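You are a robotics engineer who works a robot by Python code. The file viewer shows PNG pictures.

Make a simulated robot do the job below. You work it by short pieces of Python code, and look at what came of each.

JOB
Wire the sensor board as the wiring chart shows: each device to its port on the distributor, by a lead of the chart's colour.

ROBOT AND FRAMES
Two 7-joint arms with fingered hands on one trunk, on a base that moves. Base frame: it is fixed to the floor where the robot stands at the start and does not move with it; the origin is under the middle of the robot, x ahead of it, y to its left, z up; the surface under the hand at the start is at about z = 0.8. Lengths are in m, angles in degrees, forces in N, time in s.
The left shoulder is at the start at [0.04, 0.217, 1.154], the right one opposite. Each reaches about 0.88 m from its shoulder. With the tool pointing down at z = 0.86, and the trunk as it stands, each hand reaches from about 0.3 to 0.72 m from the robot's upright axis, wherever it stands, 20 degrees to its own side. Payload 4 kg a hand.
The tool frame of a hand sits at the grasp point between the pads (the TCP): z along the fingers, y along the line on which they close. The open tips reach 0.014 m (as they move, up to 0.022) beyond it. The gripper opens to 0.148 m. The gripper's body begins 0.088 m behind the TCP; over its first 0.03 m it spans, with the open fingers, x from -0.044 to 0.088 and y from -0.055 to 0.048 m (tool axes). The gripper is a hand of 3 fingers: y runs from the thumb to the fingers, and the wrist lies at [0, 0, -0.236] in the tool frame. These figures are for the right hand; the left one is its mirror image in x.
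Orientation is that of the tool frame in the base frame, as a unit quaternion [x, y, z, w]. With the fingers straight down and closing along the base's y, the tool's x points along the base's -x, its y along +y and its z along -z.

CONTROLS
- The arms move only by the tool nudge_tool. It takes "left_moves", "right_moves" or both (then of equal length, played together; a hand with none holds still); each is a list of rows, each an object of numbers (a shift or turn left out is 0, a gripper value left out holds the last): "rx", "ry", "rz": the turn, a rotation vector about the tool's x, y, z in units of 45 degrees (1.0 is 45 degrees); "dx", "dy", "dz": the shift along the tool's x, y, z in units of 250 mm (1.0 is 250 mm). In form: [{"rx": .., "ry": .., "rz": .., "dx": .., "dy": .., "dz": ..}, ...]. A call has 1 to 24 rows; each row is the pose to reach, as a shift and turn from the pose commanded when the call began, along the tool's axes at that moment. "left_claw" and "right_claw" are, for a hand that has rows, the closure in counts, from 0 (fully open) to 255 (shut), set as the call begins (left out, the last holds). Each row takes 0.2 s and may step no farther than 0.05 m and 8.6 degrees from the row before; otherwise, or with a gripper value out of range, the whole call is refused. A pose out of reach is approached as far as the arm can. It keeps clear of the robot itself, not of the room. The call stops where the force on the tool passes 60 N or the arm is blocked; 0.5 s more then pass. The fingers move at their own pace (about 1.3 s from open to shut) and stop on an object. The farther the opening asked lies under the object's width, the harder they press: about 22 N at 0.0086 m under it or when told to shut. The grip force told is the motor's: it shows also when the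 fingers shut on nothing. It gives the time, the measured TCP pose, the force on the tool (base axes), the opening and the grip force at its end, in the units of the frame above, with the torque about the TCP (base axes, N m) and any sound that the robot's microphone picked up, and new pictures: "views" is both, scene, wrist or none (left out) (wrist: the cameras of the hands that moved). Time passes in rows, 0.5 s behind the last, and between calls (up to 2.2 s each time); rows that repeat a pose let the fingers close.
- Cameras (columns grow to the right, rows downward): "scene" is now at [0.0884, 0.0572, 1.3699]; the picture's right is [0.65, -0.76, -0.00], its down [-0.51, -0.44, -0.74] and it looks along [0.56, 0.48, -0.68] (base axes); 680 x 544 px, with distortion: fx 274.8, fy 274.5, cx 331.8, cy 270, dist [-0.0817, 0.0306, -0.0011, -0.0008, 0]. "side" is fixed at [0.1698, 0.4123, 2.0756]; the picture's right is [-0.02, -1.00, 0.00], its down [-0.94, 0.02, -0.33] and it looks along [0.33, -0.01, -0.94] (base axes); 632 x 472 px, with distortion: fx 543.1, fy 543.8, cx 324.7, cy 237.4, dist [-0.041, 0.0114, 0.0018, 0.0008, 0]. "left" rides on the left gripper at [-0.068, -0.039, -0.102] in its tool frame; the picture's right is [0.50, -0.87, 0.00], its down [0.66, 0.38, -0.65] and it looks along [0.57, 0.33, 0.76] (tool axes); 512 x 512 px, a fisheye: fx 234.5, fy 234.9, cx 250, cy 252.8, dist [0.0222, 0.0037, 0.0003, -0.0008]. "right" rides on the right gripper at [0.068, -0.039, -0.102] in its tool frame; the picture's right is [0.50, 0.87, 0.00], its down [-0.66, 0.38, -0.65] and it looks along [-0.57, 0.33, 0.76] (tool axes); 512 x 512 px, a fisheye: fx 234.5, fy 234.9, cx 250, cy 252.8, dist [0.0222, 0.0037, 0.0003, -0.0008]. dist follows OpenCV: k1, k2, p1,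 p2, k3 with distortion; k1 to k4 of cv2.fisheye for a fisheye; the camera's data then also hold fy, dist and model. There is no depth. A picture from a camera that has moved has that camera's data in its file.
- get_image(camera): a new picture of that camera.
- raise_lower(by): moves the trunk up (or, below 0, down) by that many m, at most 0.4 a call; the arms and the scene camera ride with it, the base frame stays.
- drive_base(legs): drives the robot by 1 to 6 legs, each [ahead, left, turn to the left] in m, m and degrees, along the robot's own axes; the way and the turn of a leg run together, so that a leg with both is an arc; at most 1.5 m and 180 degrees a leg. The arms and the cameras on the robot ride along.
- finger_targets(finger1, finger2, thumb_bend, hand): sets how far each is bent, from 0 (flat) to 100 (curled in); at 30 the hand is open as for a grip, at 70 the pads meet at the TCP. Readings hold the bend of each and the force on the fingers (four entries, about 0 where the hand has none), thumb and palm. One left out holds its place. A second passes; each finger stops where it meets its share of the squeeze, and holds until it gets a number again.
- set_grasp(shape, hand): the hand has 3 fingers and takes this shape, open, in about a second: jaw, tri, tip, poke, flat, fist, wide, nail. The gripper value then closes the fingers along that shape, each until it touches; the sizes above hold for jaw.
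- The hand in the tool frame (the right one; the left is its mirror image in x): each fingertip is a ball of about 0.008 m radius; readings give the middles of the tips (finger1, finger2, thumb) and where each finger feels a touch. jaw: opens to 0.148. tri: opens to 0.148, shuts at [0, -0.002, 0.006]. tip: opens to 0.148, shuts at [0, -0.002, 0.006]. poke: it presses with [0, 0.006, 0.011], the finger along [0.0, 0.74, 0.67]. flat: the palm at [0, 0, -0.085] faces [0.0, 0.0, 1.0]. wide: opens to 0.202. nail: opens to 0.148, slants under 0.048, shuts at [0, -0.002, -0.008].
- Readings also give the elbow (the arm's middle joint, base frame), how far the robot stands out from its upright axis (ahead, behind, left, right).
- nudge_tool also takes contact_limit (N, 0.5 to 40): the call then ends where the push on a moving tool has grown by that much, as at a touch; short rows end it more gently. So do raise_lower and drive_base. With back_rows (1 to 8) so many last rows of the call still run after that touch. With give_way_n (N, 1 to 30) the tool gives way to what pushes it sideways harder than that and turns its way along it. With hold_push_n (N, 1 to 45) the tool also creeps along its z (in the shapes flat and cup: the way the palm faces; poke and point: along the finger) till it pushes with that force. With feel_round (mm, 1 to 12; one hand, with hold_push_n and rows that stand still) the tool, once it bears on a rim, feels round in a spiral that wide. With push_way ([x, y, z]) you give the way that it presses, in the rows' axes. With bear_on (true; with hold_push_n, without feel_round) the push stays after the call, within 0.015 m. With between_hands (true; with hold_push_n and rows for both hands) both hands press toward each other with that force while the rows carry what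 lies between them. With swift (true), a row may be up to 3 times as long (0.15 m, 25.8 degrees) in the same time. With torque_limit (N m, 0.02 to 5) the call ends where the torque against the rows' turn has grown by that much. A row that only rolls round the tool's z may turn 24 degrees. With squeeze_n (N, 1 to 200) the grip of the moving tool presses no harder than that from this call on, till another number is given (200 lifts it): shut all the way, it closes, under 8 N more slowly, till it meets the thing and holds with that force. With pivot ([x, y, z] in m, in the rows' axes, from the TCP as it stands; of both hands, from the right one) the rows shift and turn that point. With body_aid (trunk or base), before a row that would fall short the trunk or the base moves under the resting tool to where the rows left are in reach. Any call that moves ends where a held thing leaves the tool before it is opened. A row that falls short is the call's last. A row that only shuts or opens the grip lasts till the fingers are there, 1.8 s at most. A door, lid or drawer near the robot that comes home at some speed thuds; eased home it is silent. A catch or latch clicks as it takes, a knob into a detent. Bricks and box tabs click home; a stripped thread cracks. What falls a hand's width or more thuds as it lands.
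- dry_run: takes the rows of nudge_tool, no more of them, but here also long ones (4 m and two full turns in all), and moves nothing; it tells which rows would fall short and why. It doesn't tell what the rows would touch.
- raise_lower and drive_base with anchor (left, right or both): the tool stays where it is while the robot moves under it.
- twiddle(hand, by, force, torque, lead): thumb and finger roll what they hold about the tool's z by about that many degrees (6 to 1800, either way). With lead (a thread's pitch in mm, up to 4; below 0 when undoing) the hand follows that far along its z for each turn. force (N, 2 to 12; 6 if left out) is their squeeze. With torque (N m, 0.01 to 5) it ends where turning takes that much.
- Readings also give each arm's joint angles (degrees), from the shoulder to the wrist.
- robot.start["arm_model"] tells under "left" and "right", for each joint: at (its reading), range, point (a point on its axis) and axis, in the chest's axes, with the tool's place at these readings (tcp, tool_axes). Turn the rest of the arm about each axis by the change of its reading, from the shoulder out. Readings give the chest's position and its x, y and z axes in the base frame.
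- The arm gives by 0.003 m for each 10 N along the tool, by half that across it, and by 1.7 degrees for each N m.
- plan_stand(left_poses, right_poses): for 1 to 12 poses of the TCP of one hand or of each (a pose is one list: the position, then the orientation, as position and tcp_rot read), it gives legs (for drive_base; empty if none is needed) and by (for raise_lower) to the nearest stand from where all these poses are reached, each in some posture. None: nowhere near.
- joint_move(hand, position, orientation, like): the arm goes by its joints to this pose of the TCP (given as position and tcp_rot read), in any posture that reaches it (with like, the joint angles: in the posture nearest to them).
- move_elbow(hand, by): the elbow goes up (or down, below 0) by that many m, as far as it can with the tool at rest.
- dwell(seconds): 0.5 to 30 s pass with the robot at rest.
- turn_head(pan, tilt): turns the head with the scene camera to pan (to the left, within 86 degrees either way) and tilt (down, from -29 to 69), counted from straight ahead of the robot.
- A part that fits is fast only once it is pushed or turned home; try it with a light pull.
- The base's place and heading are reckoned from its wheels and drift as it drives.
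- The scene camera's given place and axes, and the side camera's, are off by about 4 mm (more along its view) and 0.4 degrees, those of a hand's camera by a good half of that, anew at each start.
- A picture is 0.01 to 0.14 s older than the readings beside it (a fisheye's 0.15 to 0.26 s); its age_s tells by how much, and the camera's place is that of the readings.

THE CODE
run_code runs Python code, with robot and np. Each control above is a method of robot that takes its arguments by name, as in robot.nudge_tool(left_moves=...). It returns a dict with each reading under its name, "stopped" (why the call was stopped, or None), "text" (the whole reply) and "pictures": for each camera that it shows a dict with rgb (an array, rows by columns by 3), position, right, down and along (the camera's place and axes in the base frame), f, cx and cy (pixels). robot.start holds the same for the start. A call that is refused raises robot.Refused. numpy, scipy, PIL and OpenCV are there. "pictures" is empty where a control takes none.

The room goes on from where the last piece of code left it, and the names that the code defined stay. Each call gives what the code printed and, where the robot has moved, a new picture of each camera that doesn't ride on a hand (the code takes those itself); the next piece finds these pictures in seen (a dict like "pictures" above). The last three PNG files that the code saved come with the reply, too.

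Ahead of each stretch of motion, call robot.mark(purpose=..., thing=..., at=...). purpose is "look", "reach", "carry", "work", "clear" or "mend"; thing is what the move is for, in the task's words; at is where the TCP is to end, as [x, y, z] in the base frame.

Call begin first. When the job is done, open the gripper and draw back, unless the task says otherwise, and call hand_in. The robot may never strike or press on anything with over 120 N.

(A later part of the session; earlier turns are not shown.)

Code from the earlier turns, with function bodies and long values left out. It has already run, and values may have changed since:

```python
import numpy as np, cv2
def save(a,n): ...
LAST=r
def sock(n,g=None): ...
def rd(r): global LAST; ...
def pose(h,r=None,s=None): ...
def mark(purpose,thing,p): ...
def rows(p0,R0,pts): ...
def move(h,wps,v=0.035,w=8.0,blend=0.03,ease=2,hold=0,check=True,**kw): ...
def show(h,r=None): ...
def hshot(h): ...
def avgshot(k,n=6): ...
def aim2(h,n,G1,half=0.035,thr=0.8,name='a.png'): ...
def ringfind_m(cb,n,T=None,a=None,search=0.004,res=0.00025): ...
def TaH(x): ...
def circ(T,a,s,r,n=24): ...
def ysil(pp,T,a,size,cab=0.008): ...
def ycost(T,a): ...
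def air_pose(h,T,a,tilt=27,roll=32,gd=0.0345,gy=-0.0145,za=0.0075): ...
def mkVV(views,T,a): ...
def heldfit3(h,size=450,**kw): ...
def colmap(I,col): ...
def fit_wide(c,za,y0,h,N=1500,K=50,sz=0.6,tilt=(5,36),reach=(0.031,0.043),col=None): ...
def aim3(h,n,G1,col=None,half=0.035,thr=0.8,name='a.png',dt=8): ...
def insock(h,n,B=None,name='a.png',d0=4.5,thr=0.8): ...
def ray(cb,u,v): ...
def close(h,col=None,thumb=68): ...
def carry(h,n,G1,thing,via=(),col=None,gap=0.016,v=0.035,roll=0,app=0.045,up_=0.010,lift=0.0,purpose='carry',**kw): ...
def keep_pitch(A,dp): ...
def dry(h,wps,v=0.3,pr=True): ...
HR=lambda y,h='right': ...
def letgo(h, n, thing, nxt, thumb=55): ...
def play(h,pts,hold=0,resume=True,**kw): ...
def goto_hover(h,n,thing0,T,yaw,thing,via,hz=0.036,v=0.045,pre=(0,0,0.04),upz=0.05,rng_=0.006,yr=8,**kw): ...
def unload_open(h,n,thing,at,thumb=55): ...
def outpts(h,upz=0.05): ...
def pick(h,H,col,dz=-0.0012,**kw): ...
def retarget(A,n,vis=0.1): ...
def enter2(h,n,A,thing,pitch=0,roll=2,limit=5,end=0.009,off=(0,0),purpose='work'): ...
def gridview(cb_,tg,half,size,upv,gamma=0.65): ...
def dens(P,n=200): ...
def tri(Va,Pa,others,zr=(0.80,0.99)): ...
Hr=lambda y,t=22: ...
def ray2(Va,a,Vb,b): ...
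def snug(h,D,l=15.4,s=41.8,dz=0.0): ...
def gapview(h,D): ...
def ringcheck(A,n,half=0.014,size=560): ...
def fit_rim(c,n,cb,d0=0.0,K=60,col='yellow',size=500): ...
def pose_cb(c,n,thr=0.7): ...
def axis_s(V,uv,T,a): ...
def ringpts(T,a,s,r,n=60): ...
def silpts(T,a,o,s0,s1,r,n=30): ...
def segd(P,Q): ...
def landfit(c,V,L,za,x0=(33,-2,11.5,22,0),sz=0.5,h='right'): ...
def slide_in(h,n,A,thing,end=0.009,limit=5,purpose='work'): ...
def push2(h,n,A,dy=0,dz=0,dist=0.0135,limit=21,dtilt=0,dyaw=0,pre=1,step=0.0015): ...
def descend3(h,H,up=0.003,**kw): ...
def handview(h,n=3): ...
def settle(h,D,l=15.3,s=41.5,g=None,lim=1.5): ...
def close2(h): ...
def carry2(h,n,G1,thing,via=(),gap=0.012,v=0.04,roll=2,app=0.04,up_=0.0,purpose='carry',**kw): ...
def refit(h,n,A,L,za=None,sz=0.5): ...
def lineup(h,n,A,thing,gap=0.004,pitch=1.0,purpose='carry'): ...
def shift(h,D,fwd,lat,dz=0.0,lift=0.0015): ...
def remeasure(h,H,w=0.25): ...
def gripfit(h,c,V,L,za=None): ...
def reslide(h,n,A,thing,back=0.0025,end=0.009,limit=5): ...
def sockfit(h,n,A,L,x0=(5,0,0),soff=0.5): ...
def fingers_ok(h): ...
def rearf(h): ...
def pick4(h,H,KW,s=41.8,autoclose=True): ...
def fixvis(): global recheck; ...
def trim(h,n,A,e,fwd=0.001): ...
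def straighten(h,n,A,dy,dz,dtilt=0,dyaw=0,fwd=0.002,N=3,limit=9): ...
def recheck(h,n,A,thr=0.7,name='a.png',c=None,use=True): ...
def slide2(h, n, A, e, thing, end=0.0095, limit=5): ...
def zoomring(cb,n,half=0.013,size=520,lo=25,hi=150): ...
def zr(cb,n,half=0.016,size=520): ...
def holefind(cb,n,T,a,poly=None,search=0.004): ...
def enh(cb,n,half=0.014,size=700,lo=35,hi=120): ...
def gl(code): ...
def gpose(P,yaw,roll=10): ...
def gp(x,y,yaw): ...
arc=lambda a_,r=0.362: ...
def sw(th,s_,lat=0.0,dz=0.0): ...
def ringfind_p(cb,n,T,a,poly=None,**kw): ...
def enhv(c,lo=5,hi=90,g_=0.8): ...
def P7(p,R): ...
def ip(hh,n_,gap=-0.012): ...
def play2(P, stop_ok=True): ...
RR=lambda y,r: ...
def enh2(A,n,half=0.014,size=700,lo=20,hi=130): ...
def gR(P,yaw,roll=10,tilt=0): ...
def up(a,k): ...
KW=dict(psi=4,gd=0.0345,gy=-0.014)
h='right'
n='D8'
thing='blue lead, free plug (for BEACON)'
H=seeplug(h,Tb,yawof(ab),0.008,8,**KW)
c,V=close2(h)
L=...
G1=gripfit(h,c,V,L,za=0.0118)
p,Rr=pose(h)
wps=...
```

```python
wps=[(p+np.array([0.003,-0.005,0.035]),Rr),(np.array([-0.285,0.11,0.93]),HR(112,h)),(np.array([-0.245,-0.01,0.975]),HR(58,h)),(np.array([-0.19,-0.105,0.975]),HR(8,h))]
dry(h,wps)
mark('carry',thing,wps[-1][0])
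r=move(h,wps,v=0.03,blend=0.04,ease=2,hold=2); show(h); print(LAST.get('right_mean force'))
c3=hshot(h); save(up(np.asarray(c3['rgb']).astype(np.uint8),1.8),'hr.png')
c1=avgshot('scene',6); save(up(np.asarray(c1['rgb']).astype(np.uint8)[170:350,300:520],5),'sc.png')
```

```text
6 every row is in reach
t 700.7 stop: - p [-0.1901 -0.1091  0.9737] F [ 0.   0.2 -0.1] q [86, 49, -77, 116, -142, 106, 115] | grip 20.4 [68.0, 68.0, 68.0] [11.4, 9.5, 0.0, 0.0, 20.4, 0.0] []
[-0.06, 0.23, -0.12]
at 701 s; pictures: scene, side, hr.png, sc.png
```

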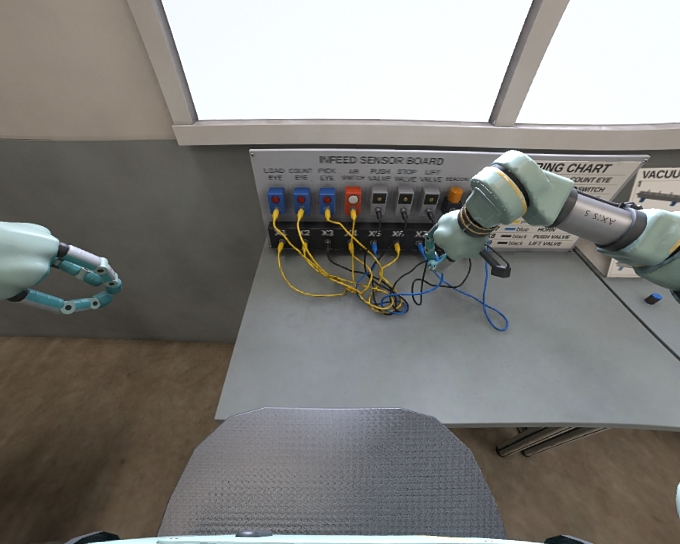

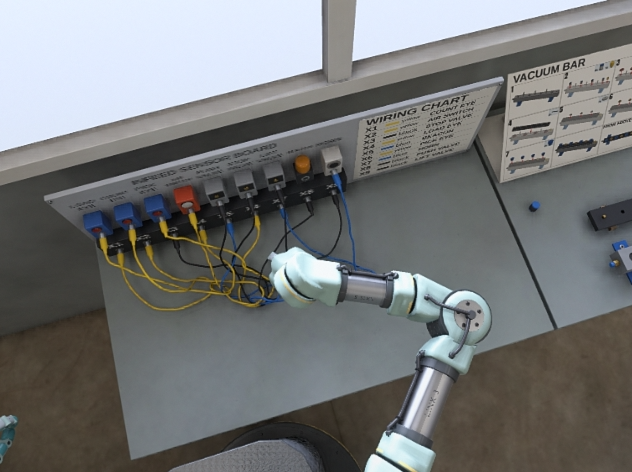

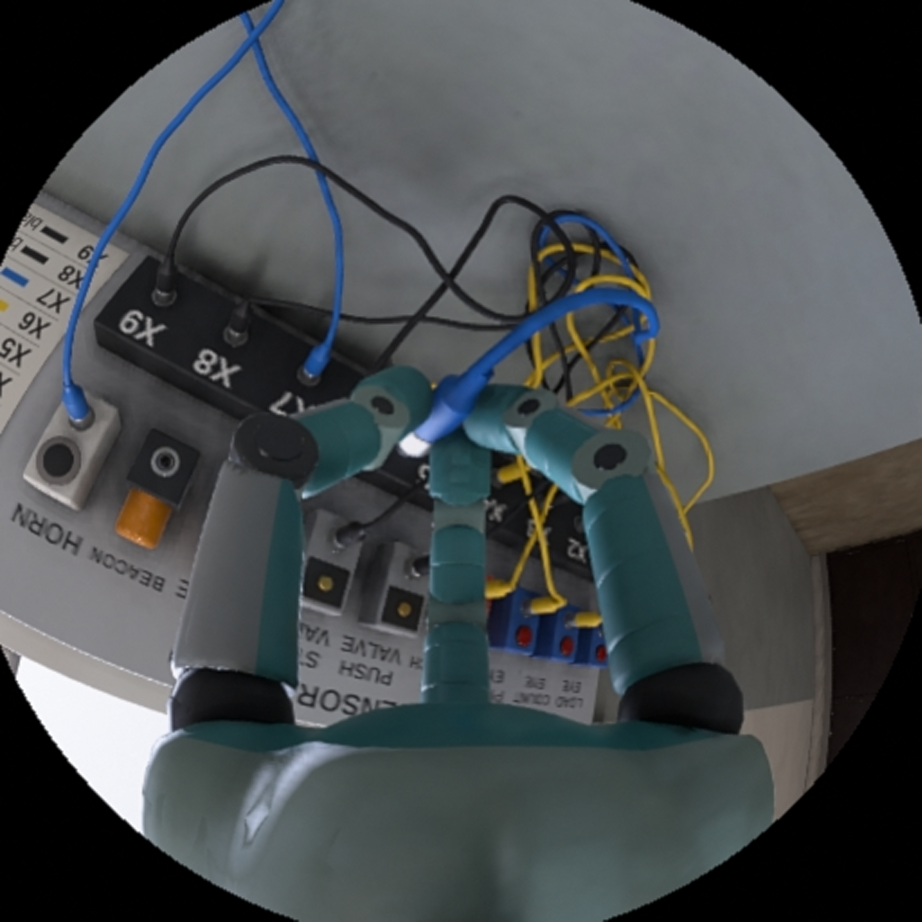

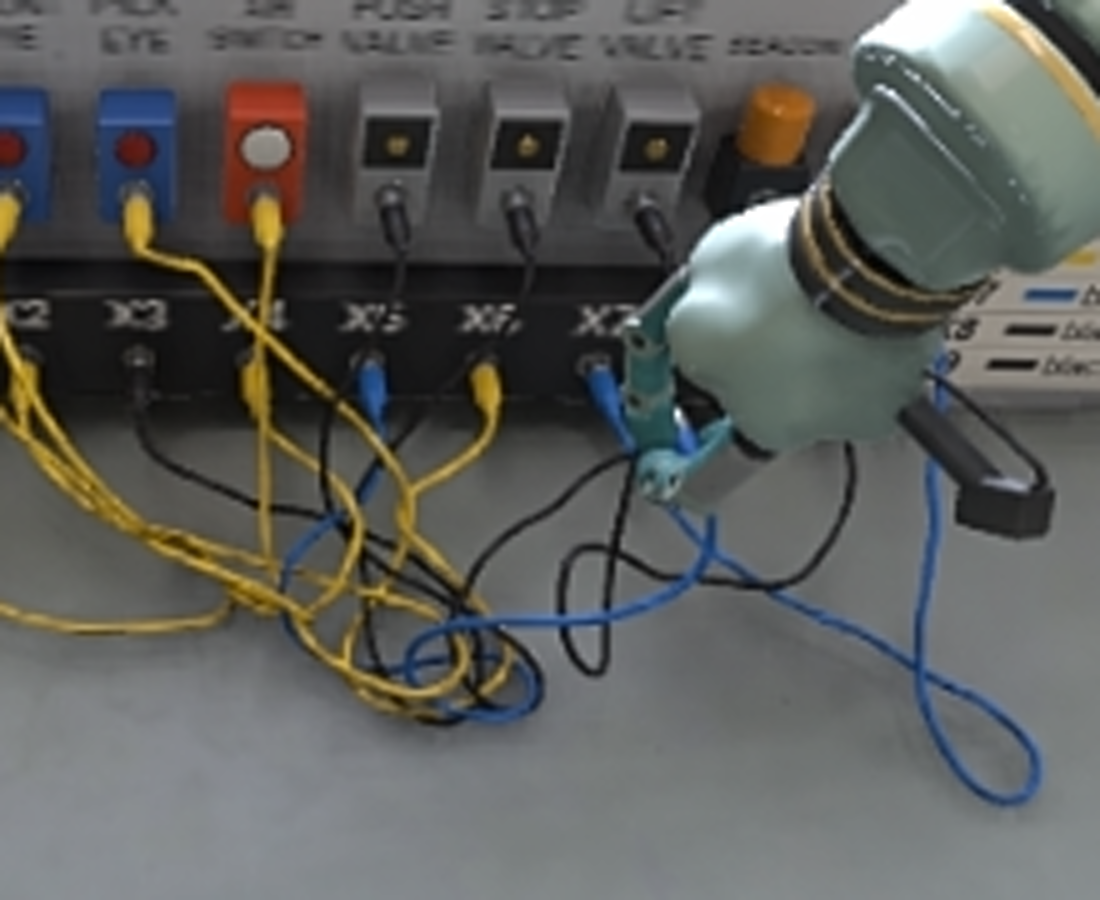

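```python
A=carry2(h,n,G1,thing,via=[(np.array([-0.135,-0.175,0.978]),-2)],blend=0.03,up_=0,v=0.012,app=0.03,contact_limit=2.5)
print(LAST['stopped'])
```

```text
t 708.3 stop: - p [-0.0474 -0.191   0.98  ] F [-0.4 -0.2 -1.4] q [89, 41, -78, 77, -139, 99, 96] | grip 20.7 [68.0, 68.0, 68.0] [11.0, 9.6, 0.0, 0.0, 20.1, 0.0] []
[[0.0075, 0.0094, 0.0068], [-0.0078, 0.0085, 0.0071], [-0.0001, -0.0148, 0.0083]] tz 0.0104 (was 0.0104)
[] rms 0.00 tcp [-0.047  -0.1906  0.9807] | ring (array([ 0. , -0.7,  1.1]), 0.94, 0.21)
tip-socket [-10.9   4.5  -1.9] yaw -0.1 pitch 0.1 read [-0.0474 -0.191   0.98  ] [[0.007, 0.0048, 0.0091], [-0.0084, 0.0044, 0.013], [0.0004, -0.0111, 0.009]]
None
at 708 s; pictures: scene, side, a.png
```

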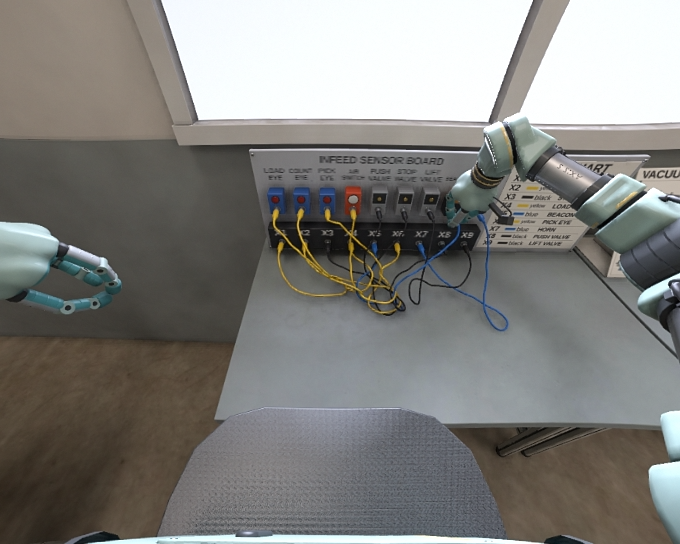

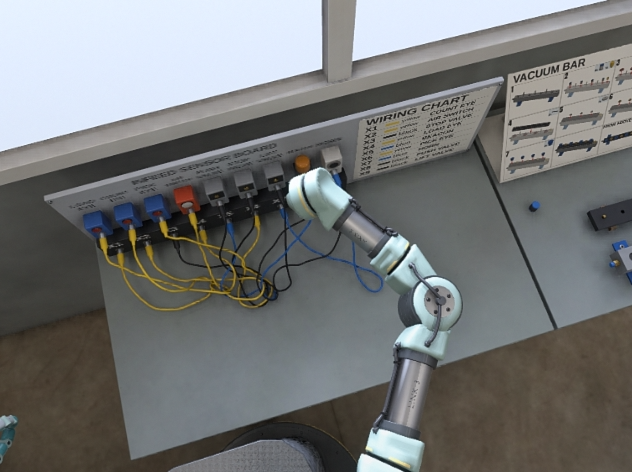

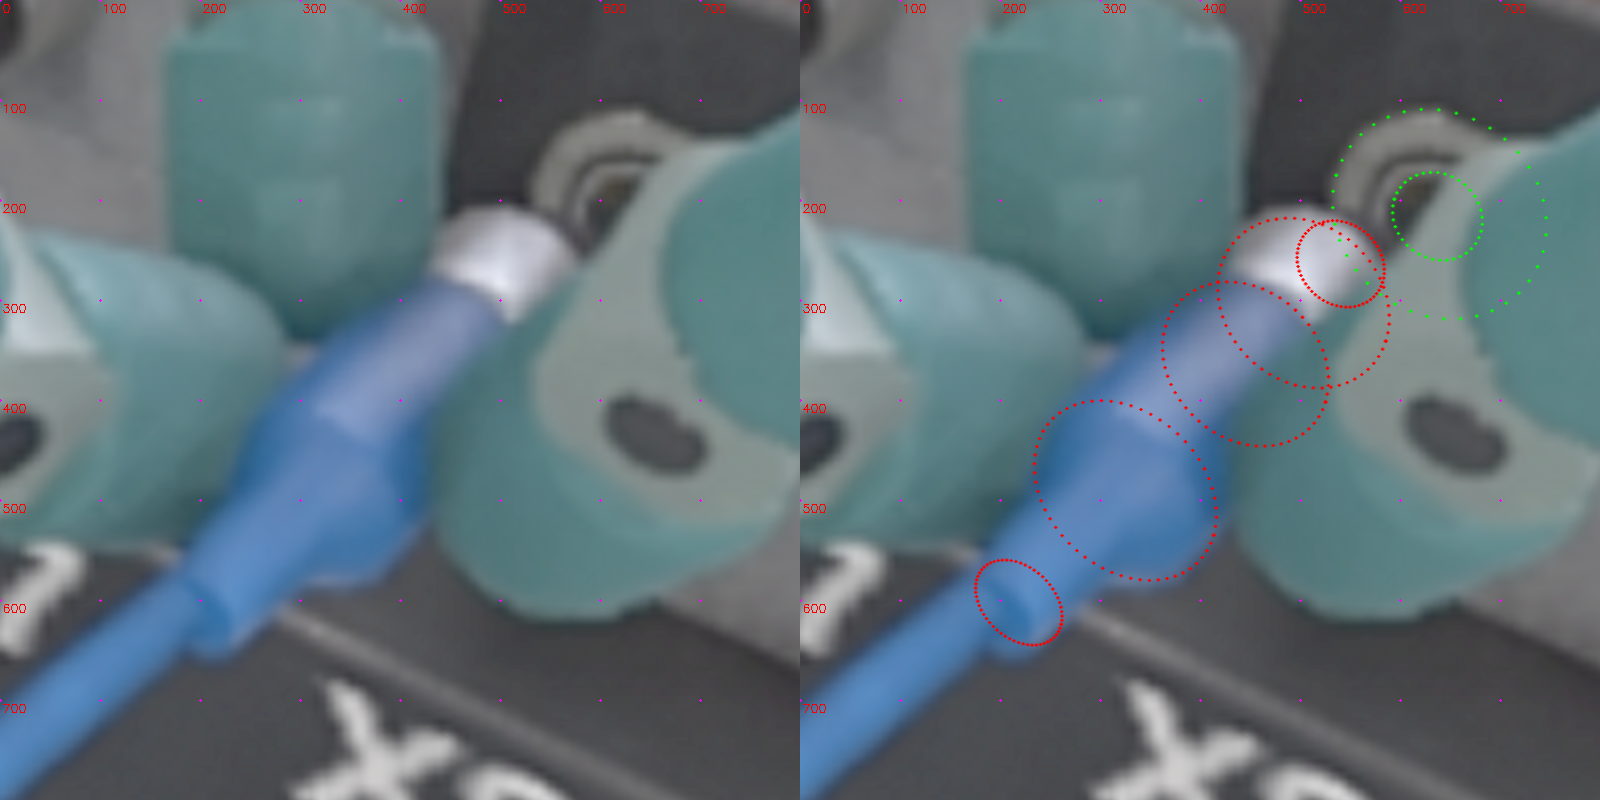

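```python
L=dict(boot=[(168,575),(190,577),(215,592),(232,617),(235,642)],bound=[(425,275),(450,277),(478,290),(500,311),(507,325)],nut=[(458,217),(495,207),(535,216),(562,236),(577,260)],sh=[(320,586),(355,586),(385,570),(412,530)])
A1=refit(h,n,A,L,za=0.0117,sz=0.4)
save(ringcheck(A,n),'rc2.png')
```

```text
s0,y,za,tilt,yaw [30.9 -2.9 11.4 19.5 -1.4] cost 6.9 sd [0.4 0.2 0.4 0.4 0.4] Tt [-29.1  -3.6  21.7] reach 34.8
tip-socket [-11.7   3.5   0.4] yaw -2.2 pitch 3.9
residual [0. 0. 0.]
at 708 s; pictures: b.png, rc2.png
```

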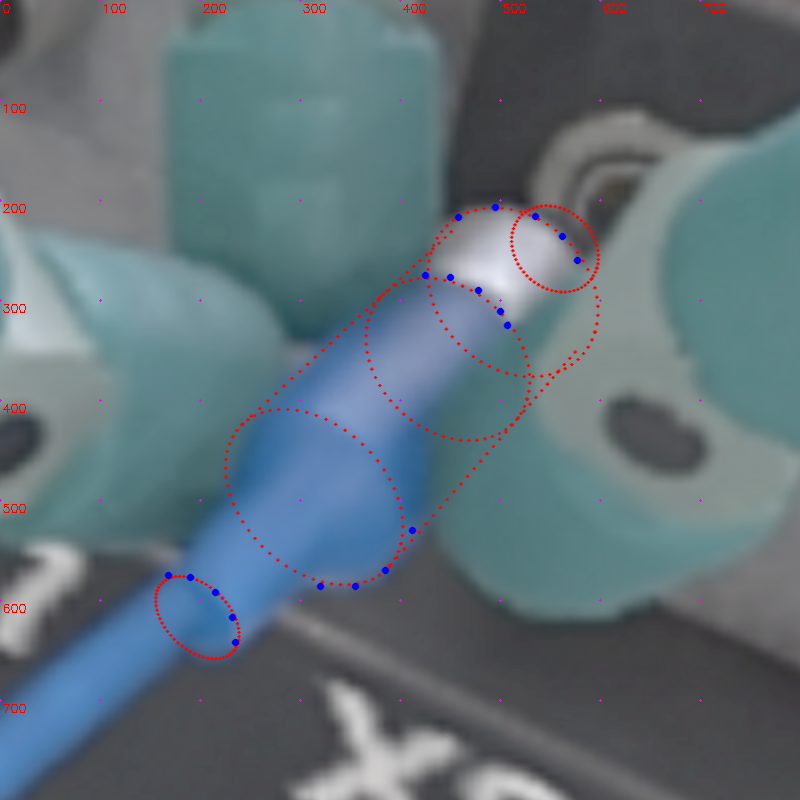

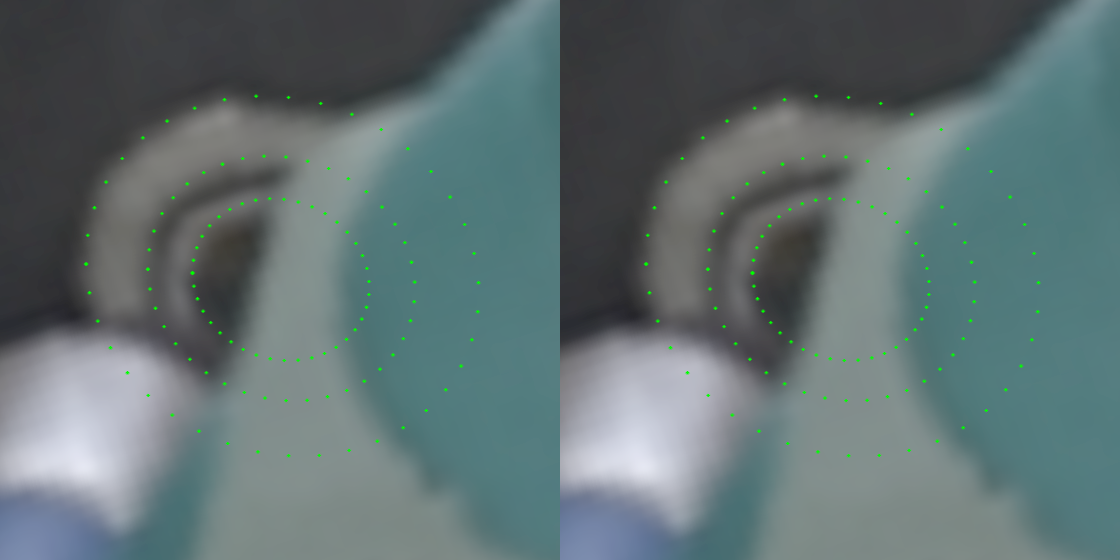

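```python
A2=lineup(h,n,A1,thing,gap=0.0045,pitch=2.5)
save(ringcheck(A2,n),'rc2.png')
```

```text
move [ 7.3 -4.8  0.5] turn 2.6 tilt 22.0
t 709.0 stop: - p [-0.0426 -0.1954  0.9815] F [ 0.1  0.3 -0.4] q [89, 40, -78, 72, -137, 99, 91] | grip 20.4 [68.0, 68.0, 68.0] [11.0, 9.6, 0.0, 0.0, 20.1, 0.0] []
[] rms 0.00 tcp [-0.0425 -0.1951  0.9826] | ring (array([ 0. , -2. ,  1.7]), 0.89, 0.22)
tip-socket [-7.3  1.5  0.6] yaw -0.1 pitch 2.3 read [-0.0426 -0.1954  0.9815] [[0.0072, 0.0051, 0.0084], [-0.0075, 0.0035, 0.0133], [-0.0006, -0.01, 0.0097]]
residual [0. 0. 0.]
at 709 s; pictures: scene, side, a.png, rc2.png
```

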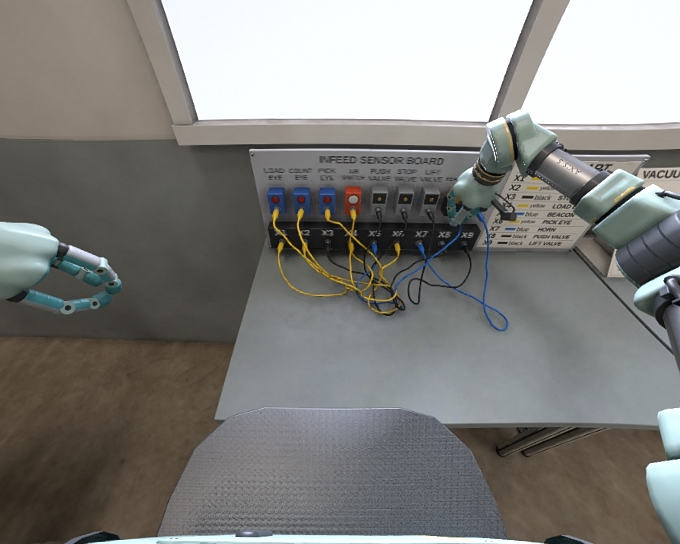

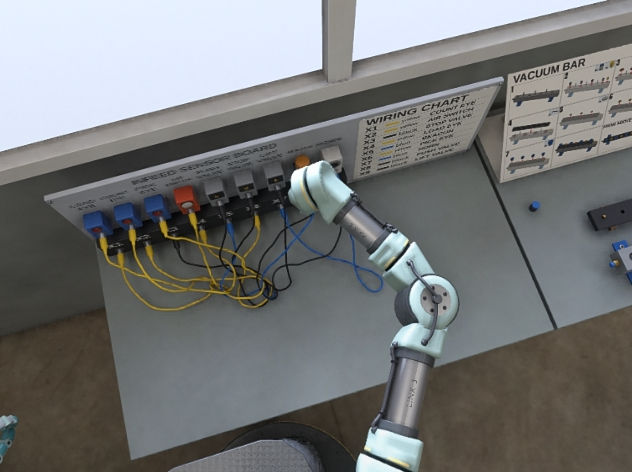

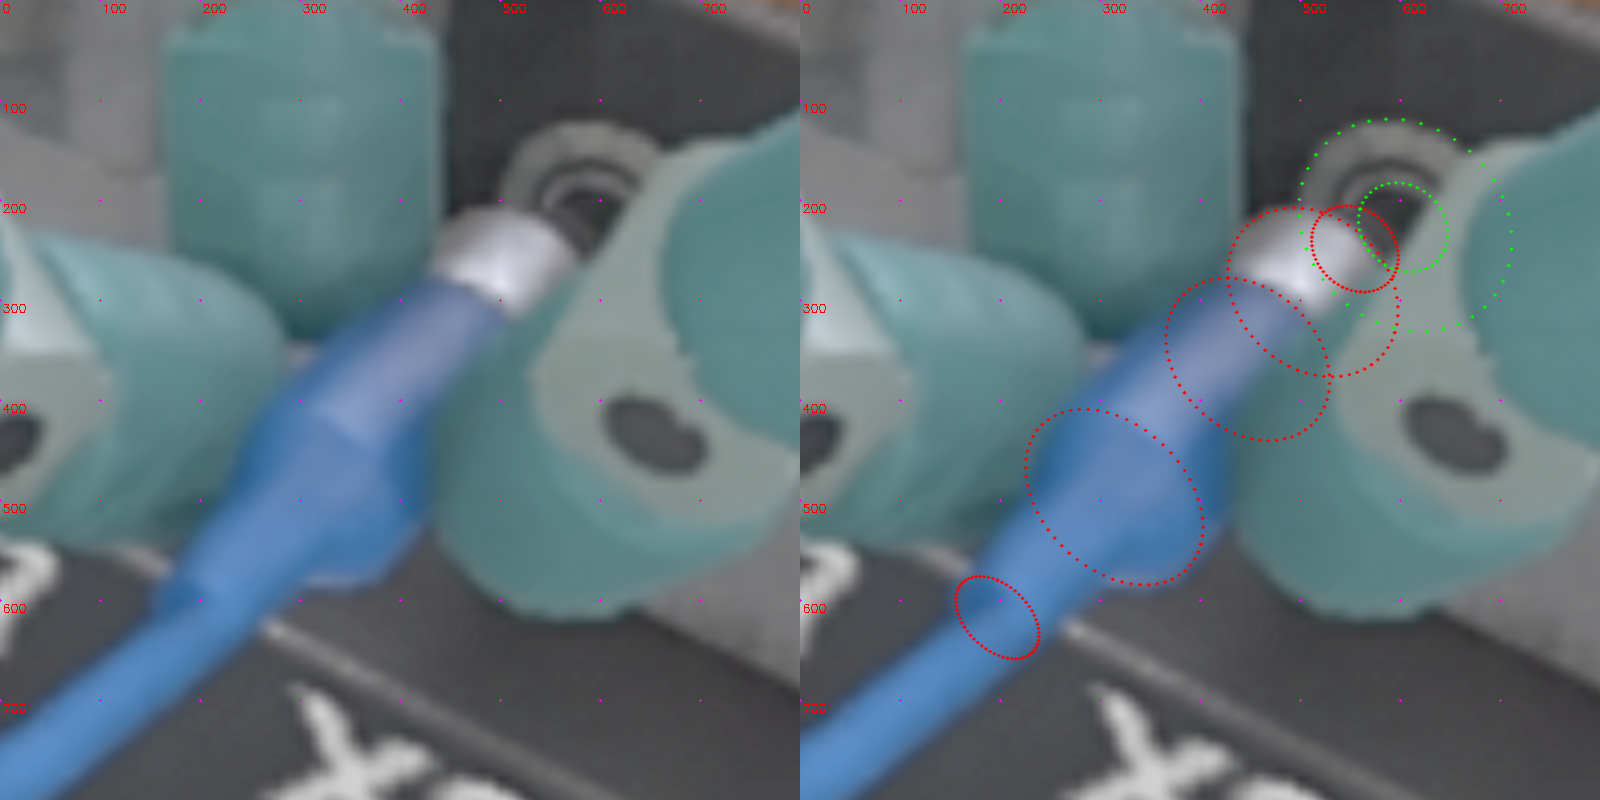

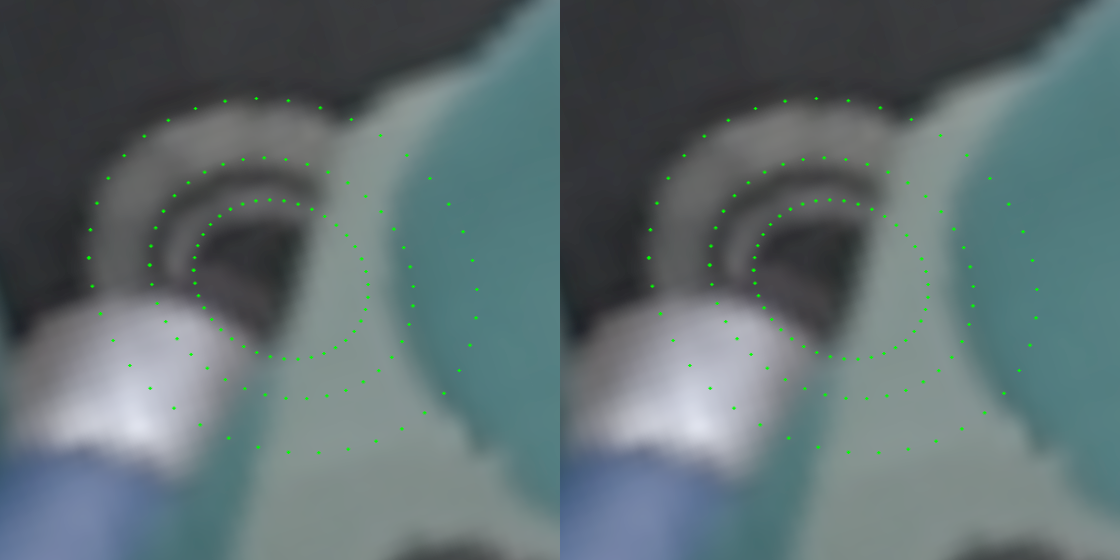

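```python
print(sock('D8'),sock('D7'),sock('D9'))
A3=slide2(h,n,A2,(-7.3,1.0,1.3),thing,end=-0.002,limit=4)
save(ringcheck(A3,n),'rc2.png')
```

```text
[ 0.     -0.1977  0.971 ] [ 0.     -0.1318  0.971 ] [ 0.     -0.2637  0.971 ]
t 710.4 stop: - p [-0.037  -0.1963  0.9806] F [-0.1  0.2 -0.5] q [89, 39, -78, 70, -137, 99, 90] | grip 20.4 [68.0, 68.0, 68.0] [11.0, 9.5, 0.1, 0.0, 20.0, 0.1] []
None [[0.0075, 0.01, 0.0082], [-0.0078, 0.0085, 0.0071], [-0.0001, -0.0148, 0.0083]]
[] rms 0.00 tcp [-0.0367 -0.1974  0.9809] | ring (array([ 0. , -2.1,  0.7]), 0.84, 0.18)
tip-socket [-1.4 -0.8  0. ] yaw -0.1 pitch 2.5 read [-0.037  -0.1963  0.9806] [[0.0068, 0.0046, 0.0081], [-0.0079, 0.004, 0.0135], [-0.0008, -0.0096, 0.0094]]
residual [0. 0. 0.]
at 710 s; pictures: scene, side, a.png, rc2.png
```

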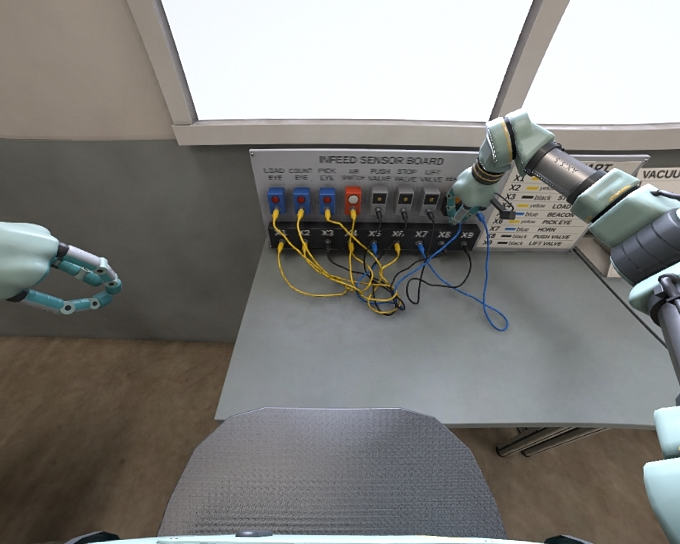

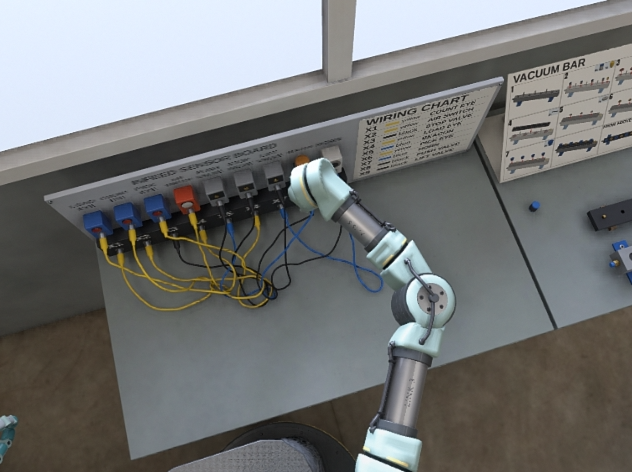

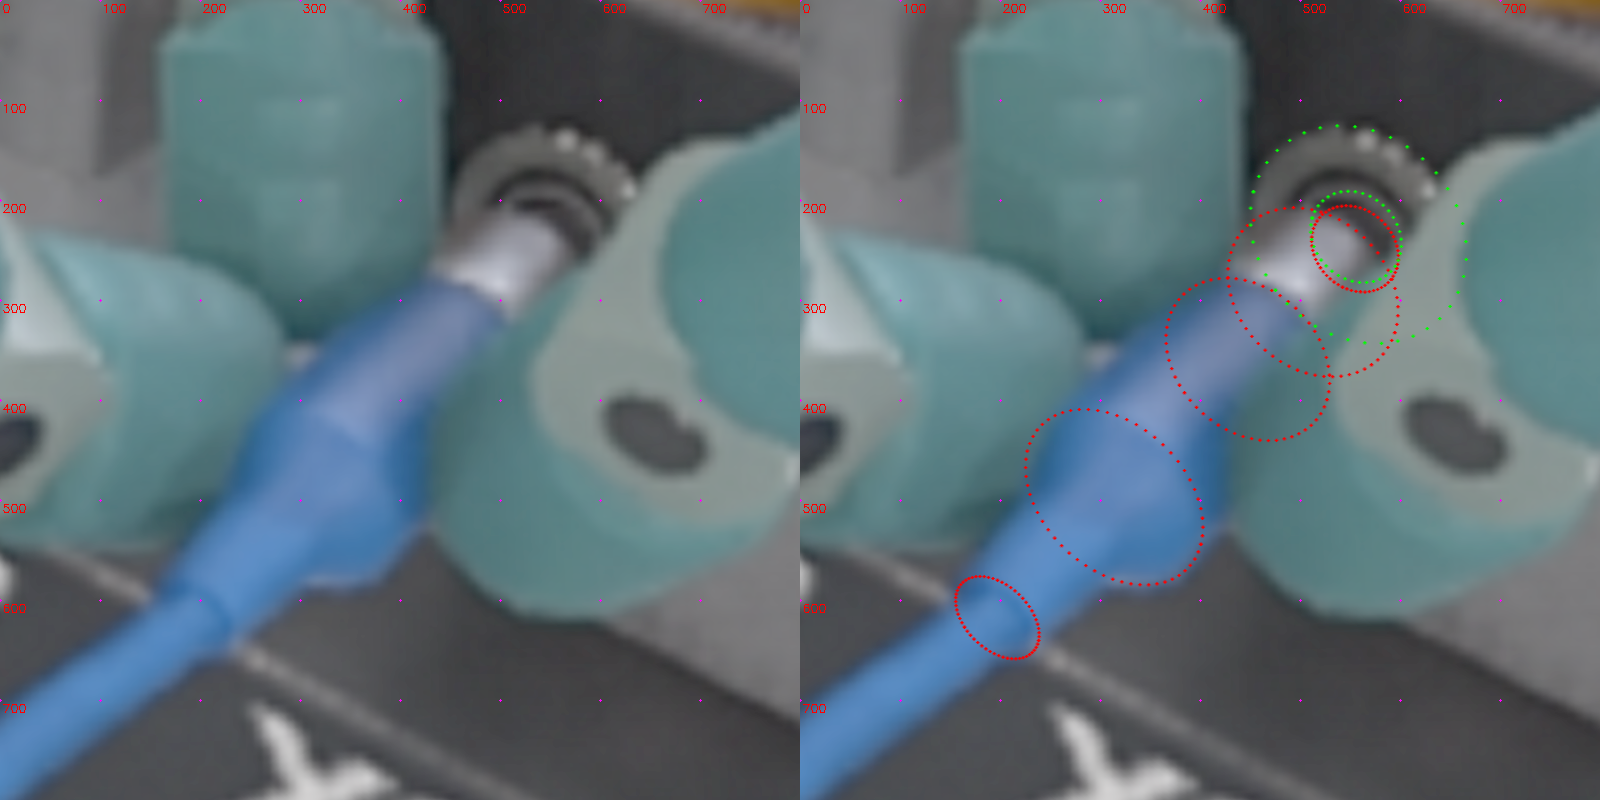

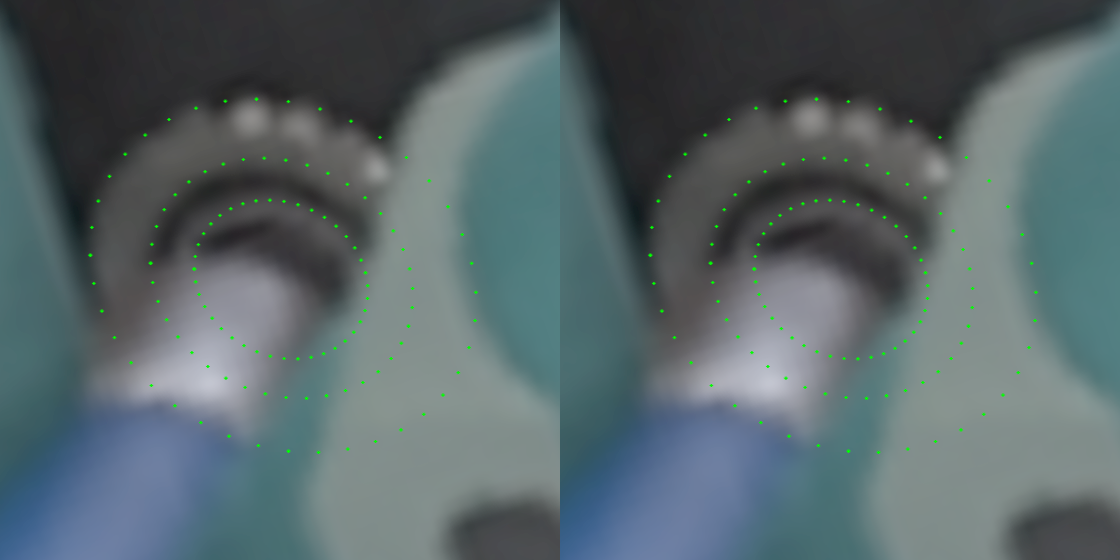

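```python
p0,R0=pose(h)
lat=np.array([0,0.0013,-0.0008])
pts=[(p0+lat+np.array([d,0,0]),R0) for d in [0.0,0.0005]+list(np.arange(0.0015,0.0111,0.0012))]
mark('work',thing,pts[-1][0])
r=rd(robot.nudge_tool(right_moves=rows(p0,R0,pts),contact_limit=5)); show(h)
print(LAST['stopped'],LAST['right_fingertips'])
A4=recheck(h,n,A3)
```

```text
t 713.2 stop: stopped in row 11 (right hand): the force on the tool changed by as much as p [-0.0286 -0.1946  0.9808] F [-2.3  0.3 -0.3] q [90, 37, -78, 67, -137, 98, 88] | grip 19.3 [68.0, 70.0, 66.0] [9.6, 10.4, 0.0, 0.0, 19.2, 0.1] []
stopped in row 11 (right hand): the force on the tool changed by as much as was asked; the commanded pose now lies on the row's line, as far along as the tool got [[0.0085, 0.0061, 0.0069], [-0.0059, 0.0057, 0.0071], [0.0, -0.0171, 0.0069]]
[] rms 0.00 tcp [-0.029  -0.195   0.9803] | ring (array([ 0. , -1.7,  0.6]), 0.88, 0.12)
  ring not used
tip-socket [ 6.1 -0.6 -0. ] yaw -0.3 pitch 2.1 read [-0.0286 -0.1946  0.9808] [[0.0089, 0.0009, 0.0079], [-0.0054, 0.0022, 0.0136], [0.0013, -0.0132, 0.0076]]
at 713 s; pictures: scene, side, a.png
```

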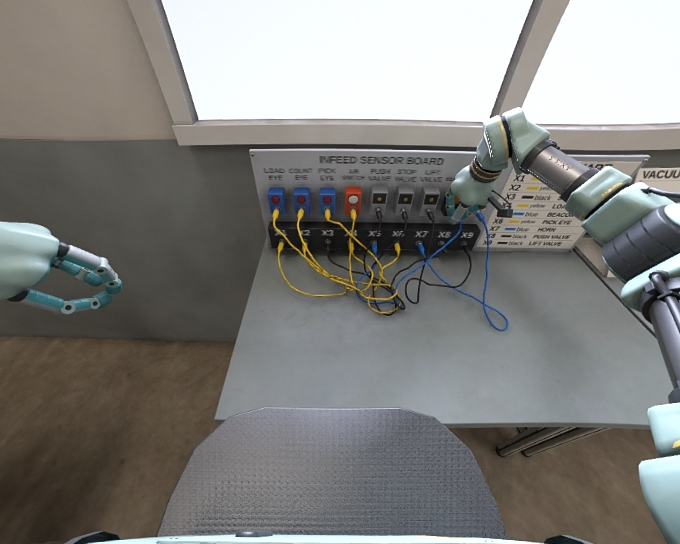

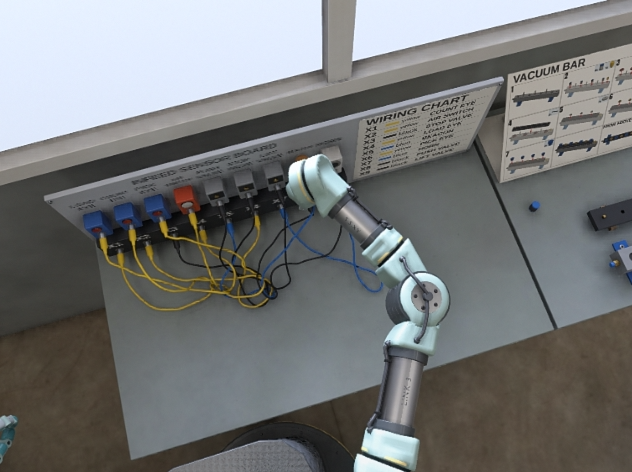

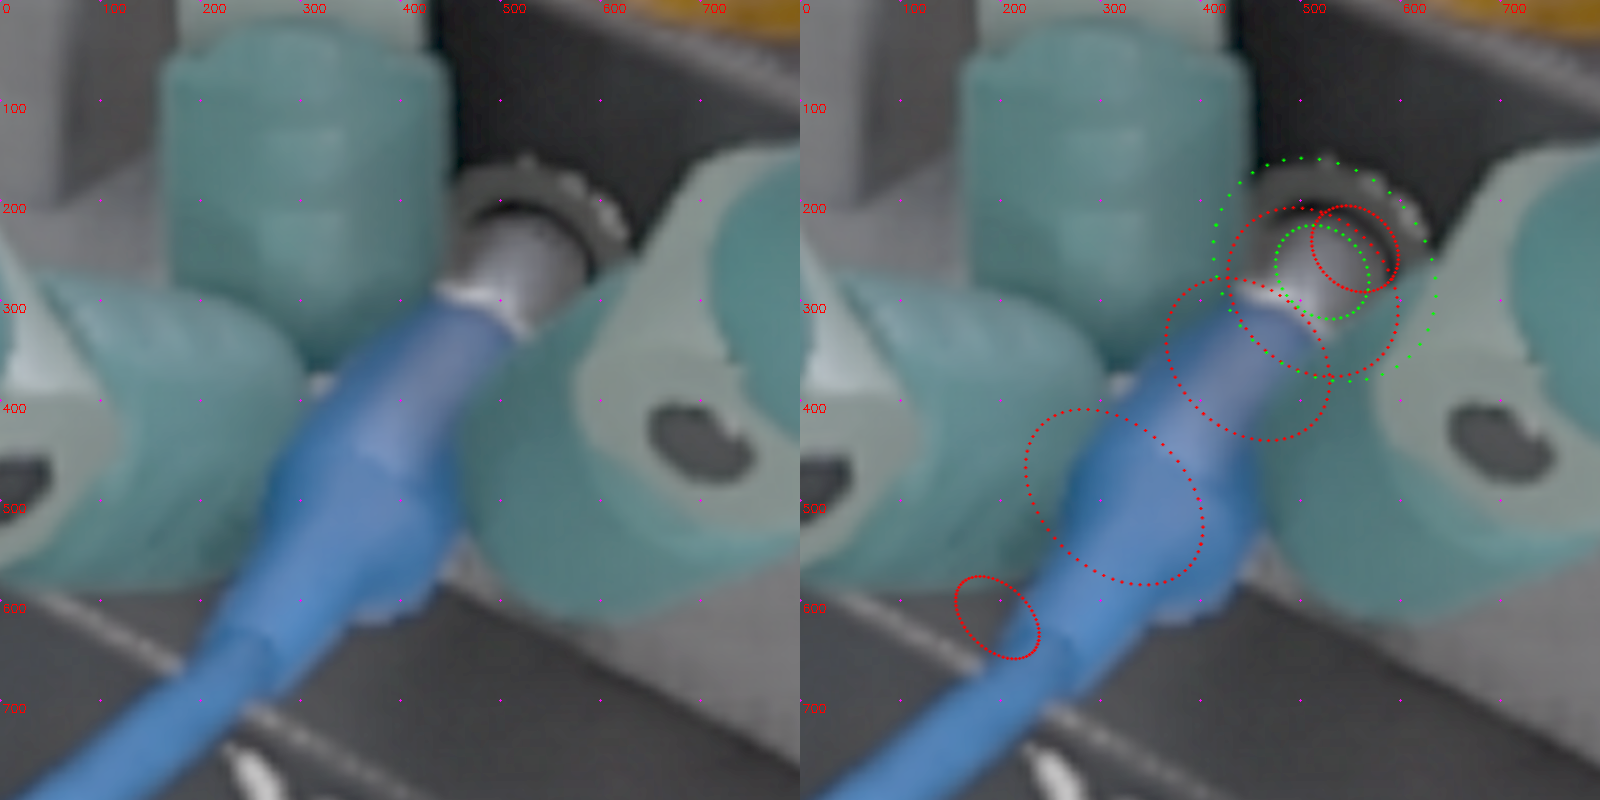

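```python
L=dict(boot=[(205,635),(232,628),(258,638),(276,662),(279,688)],bound=[(437,297),(462,299),(490,312),(512,335),(518,350)],nut=[(470,225),(505,212),(545,222),(575,248),(588,280)],sh=[(360,622),(395,620),(425,603),(448,560)])
A5=refit(h,n,A4,L,za=0.0117,sz=0.5)
im=enh2(A5,n); save(im,'e.png')
```

```text
s0,y,za,tilt,yaw [29.1 -5.4 11.3 18.2  2.8] cost 16.3 sd [0.4 0.2 0.5 0.5 0.5] Tt [-27.6  -3.9  20.4] reach 32.3
tip-socket [ 4.2 -0.9  0.6] yaw 3.9 pitch 3.2
at 713 s; pictures: b.png, e.png
```

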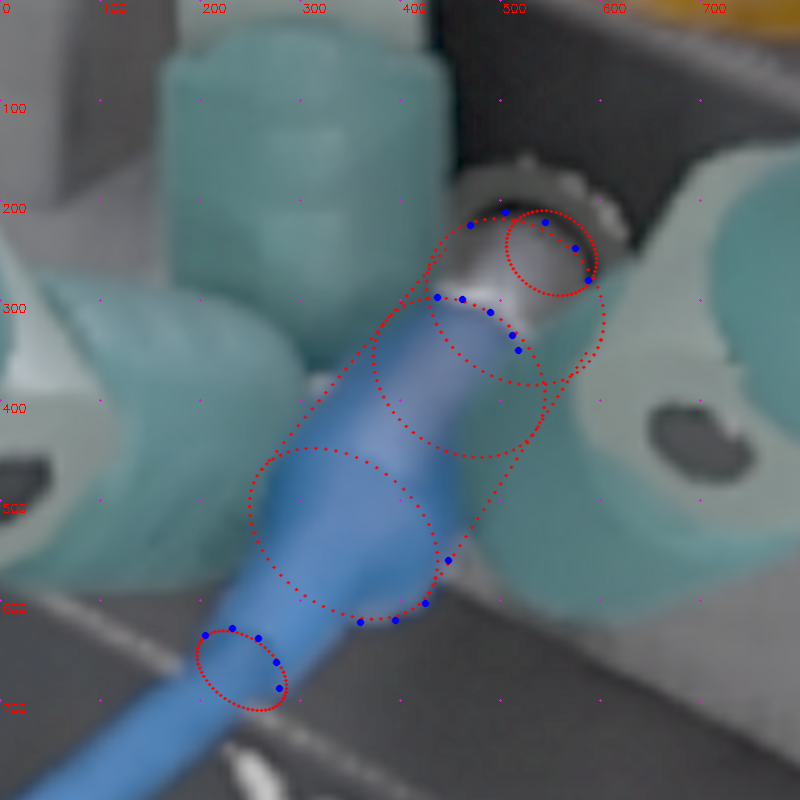

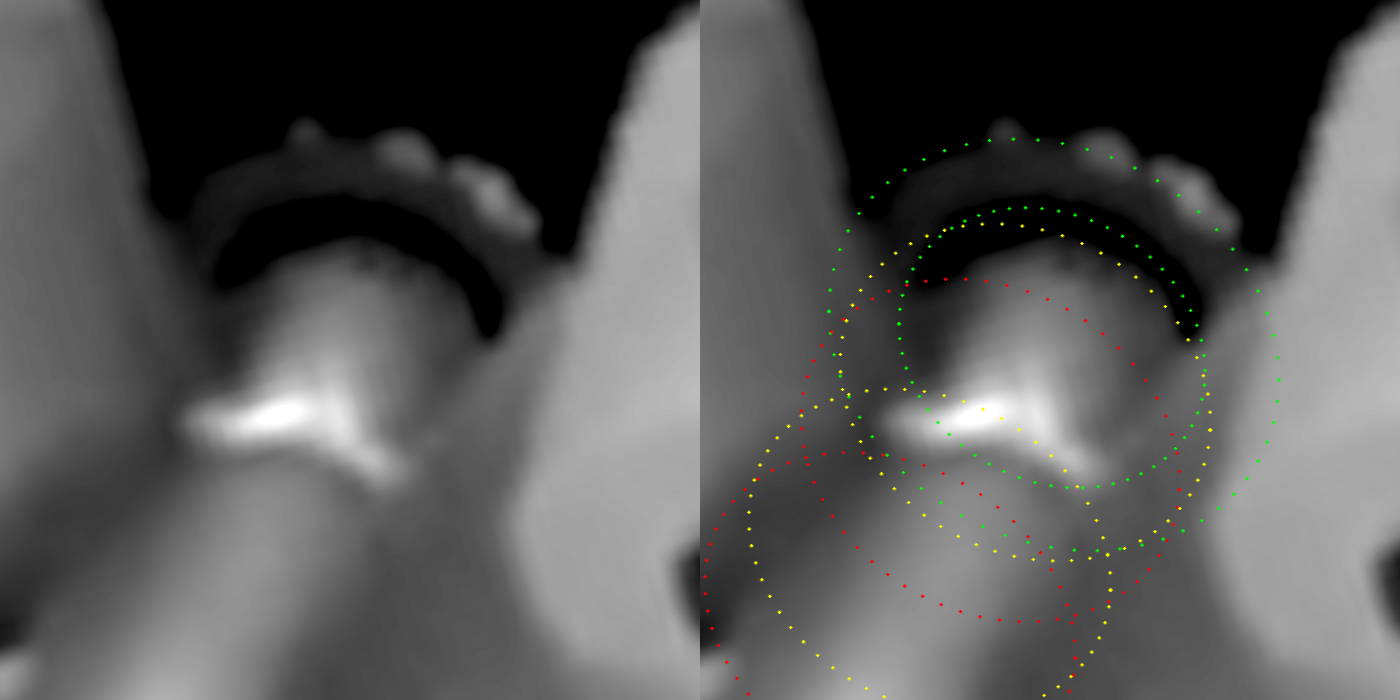

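```python
S=push2(h,n,A5,dy=0.002,dz=0.0012,dyaw=-2.5,dtilt=0.5,dist=0.012,limit=17,pre=2)
print(S['snap'])
```

```text
t 715.8 stop: - p [-0.0191 -0.1911  0.9842] F [-7.4  2.   6. ] q [90, 35, -78, 65, -138, 98, 90] | grip 16.8 [68.0, 71.0, 66.0] [9.9, 11.6, 0.0, 0.0, 12.3, 0.1] []
None [[0.0114, 0.0037, 0.0068], [-0.0034, 0.0037, 0.0064], [-0.0001, -0.0139, 0.0051]]
[] rms 0.00 tcp [-0.0193 -0.1902  0.9866] | ring None
  ring not used
tip-socket [13.9  2.9  7.5] yaw 2.0 pitch 4.3 read [-0.0191 -0.1911  0.9842] [[0.0111, 0.0003, 0.0111], [-0.0032, 0.0001, 0.0143], [0.0032, -0.0122, 0.0111]]
[]
at 716 s; pictures: scene, side, a.png
```

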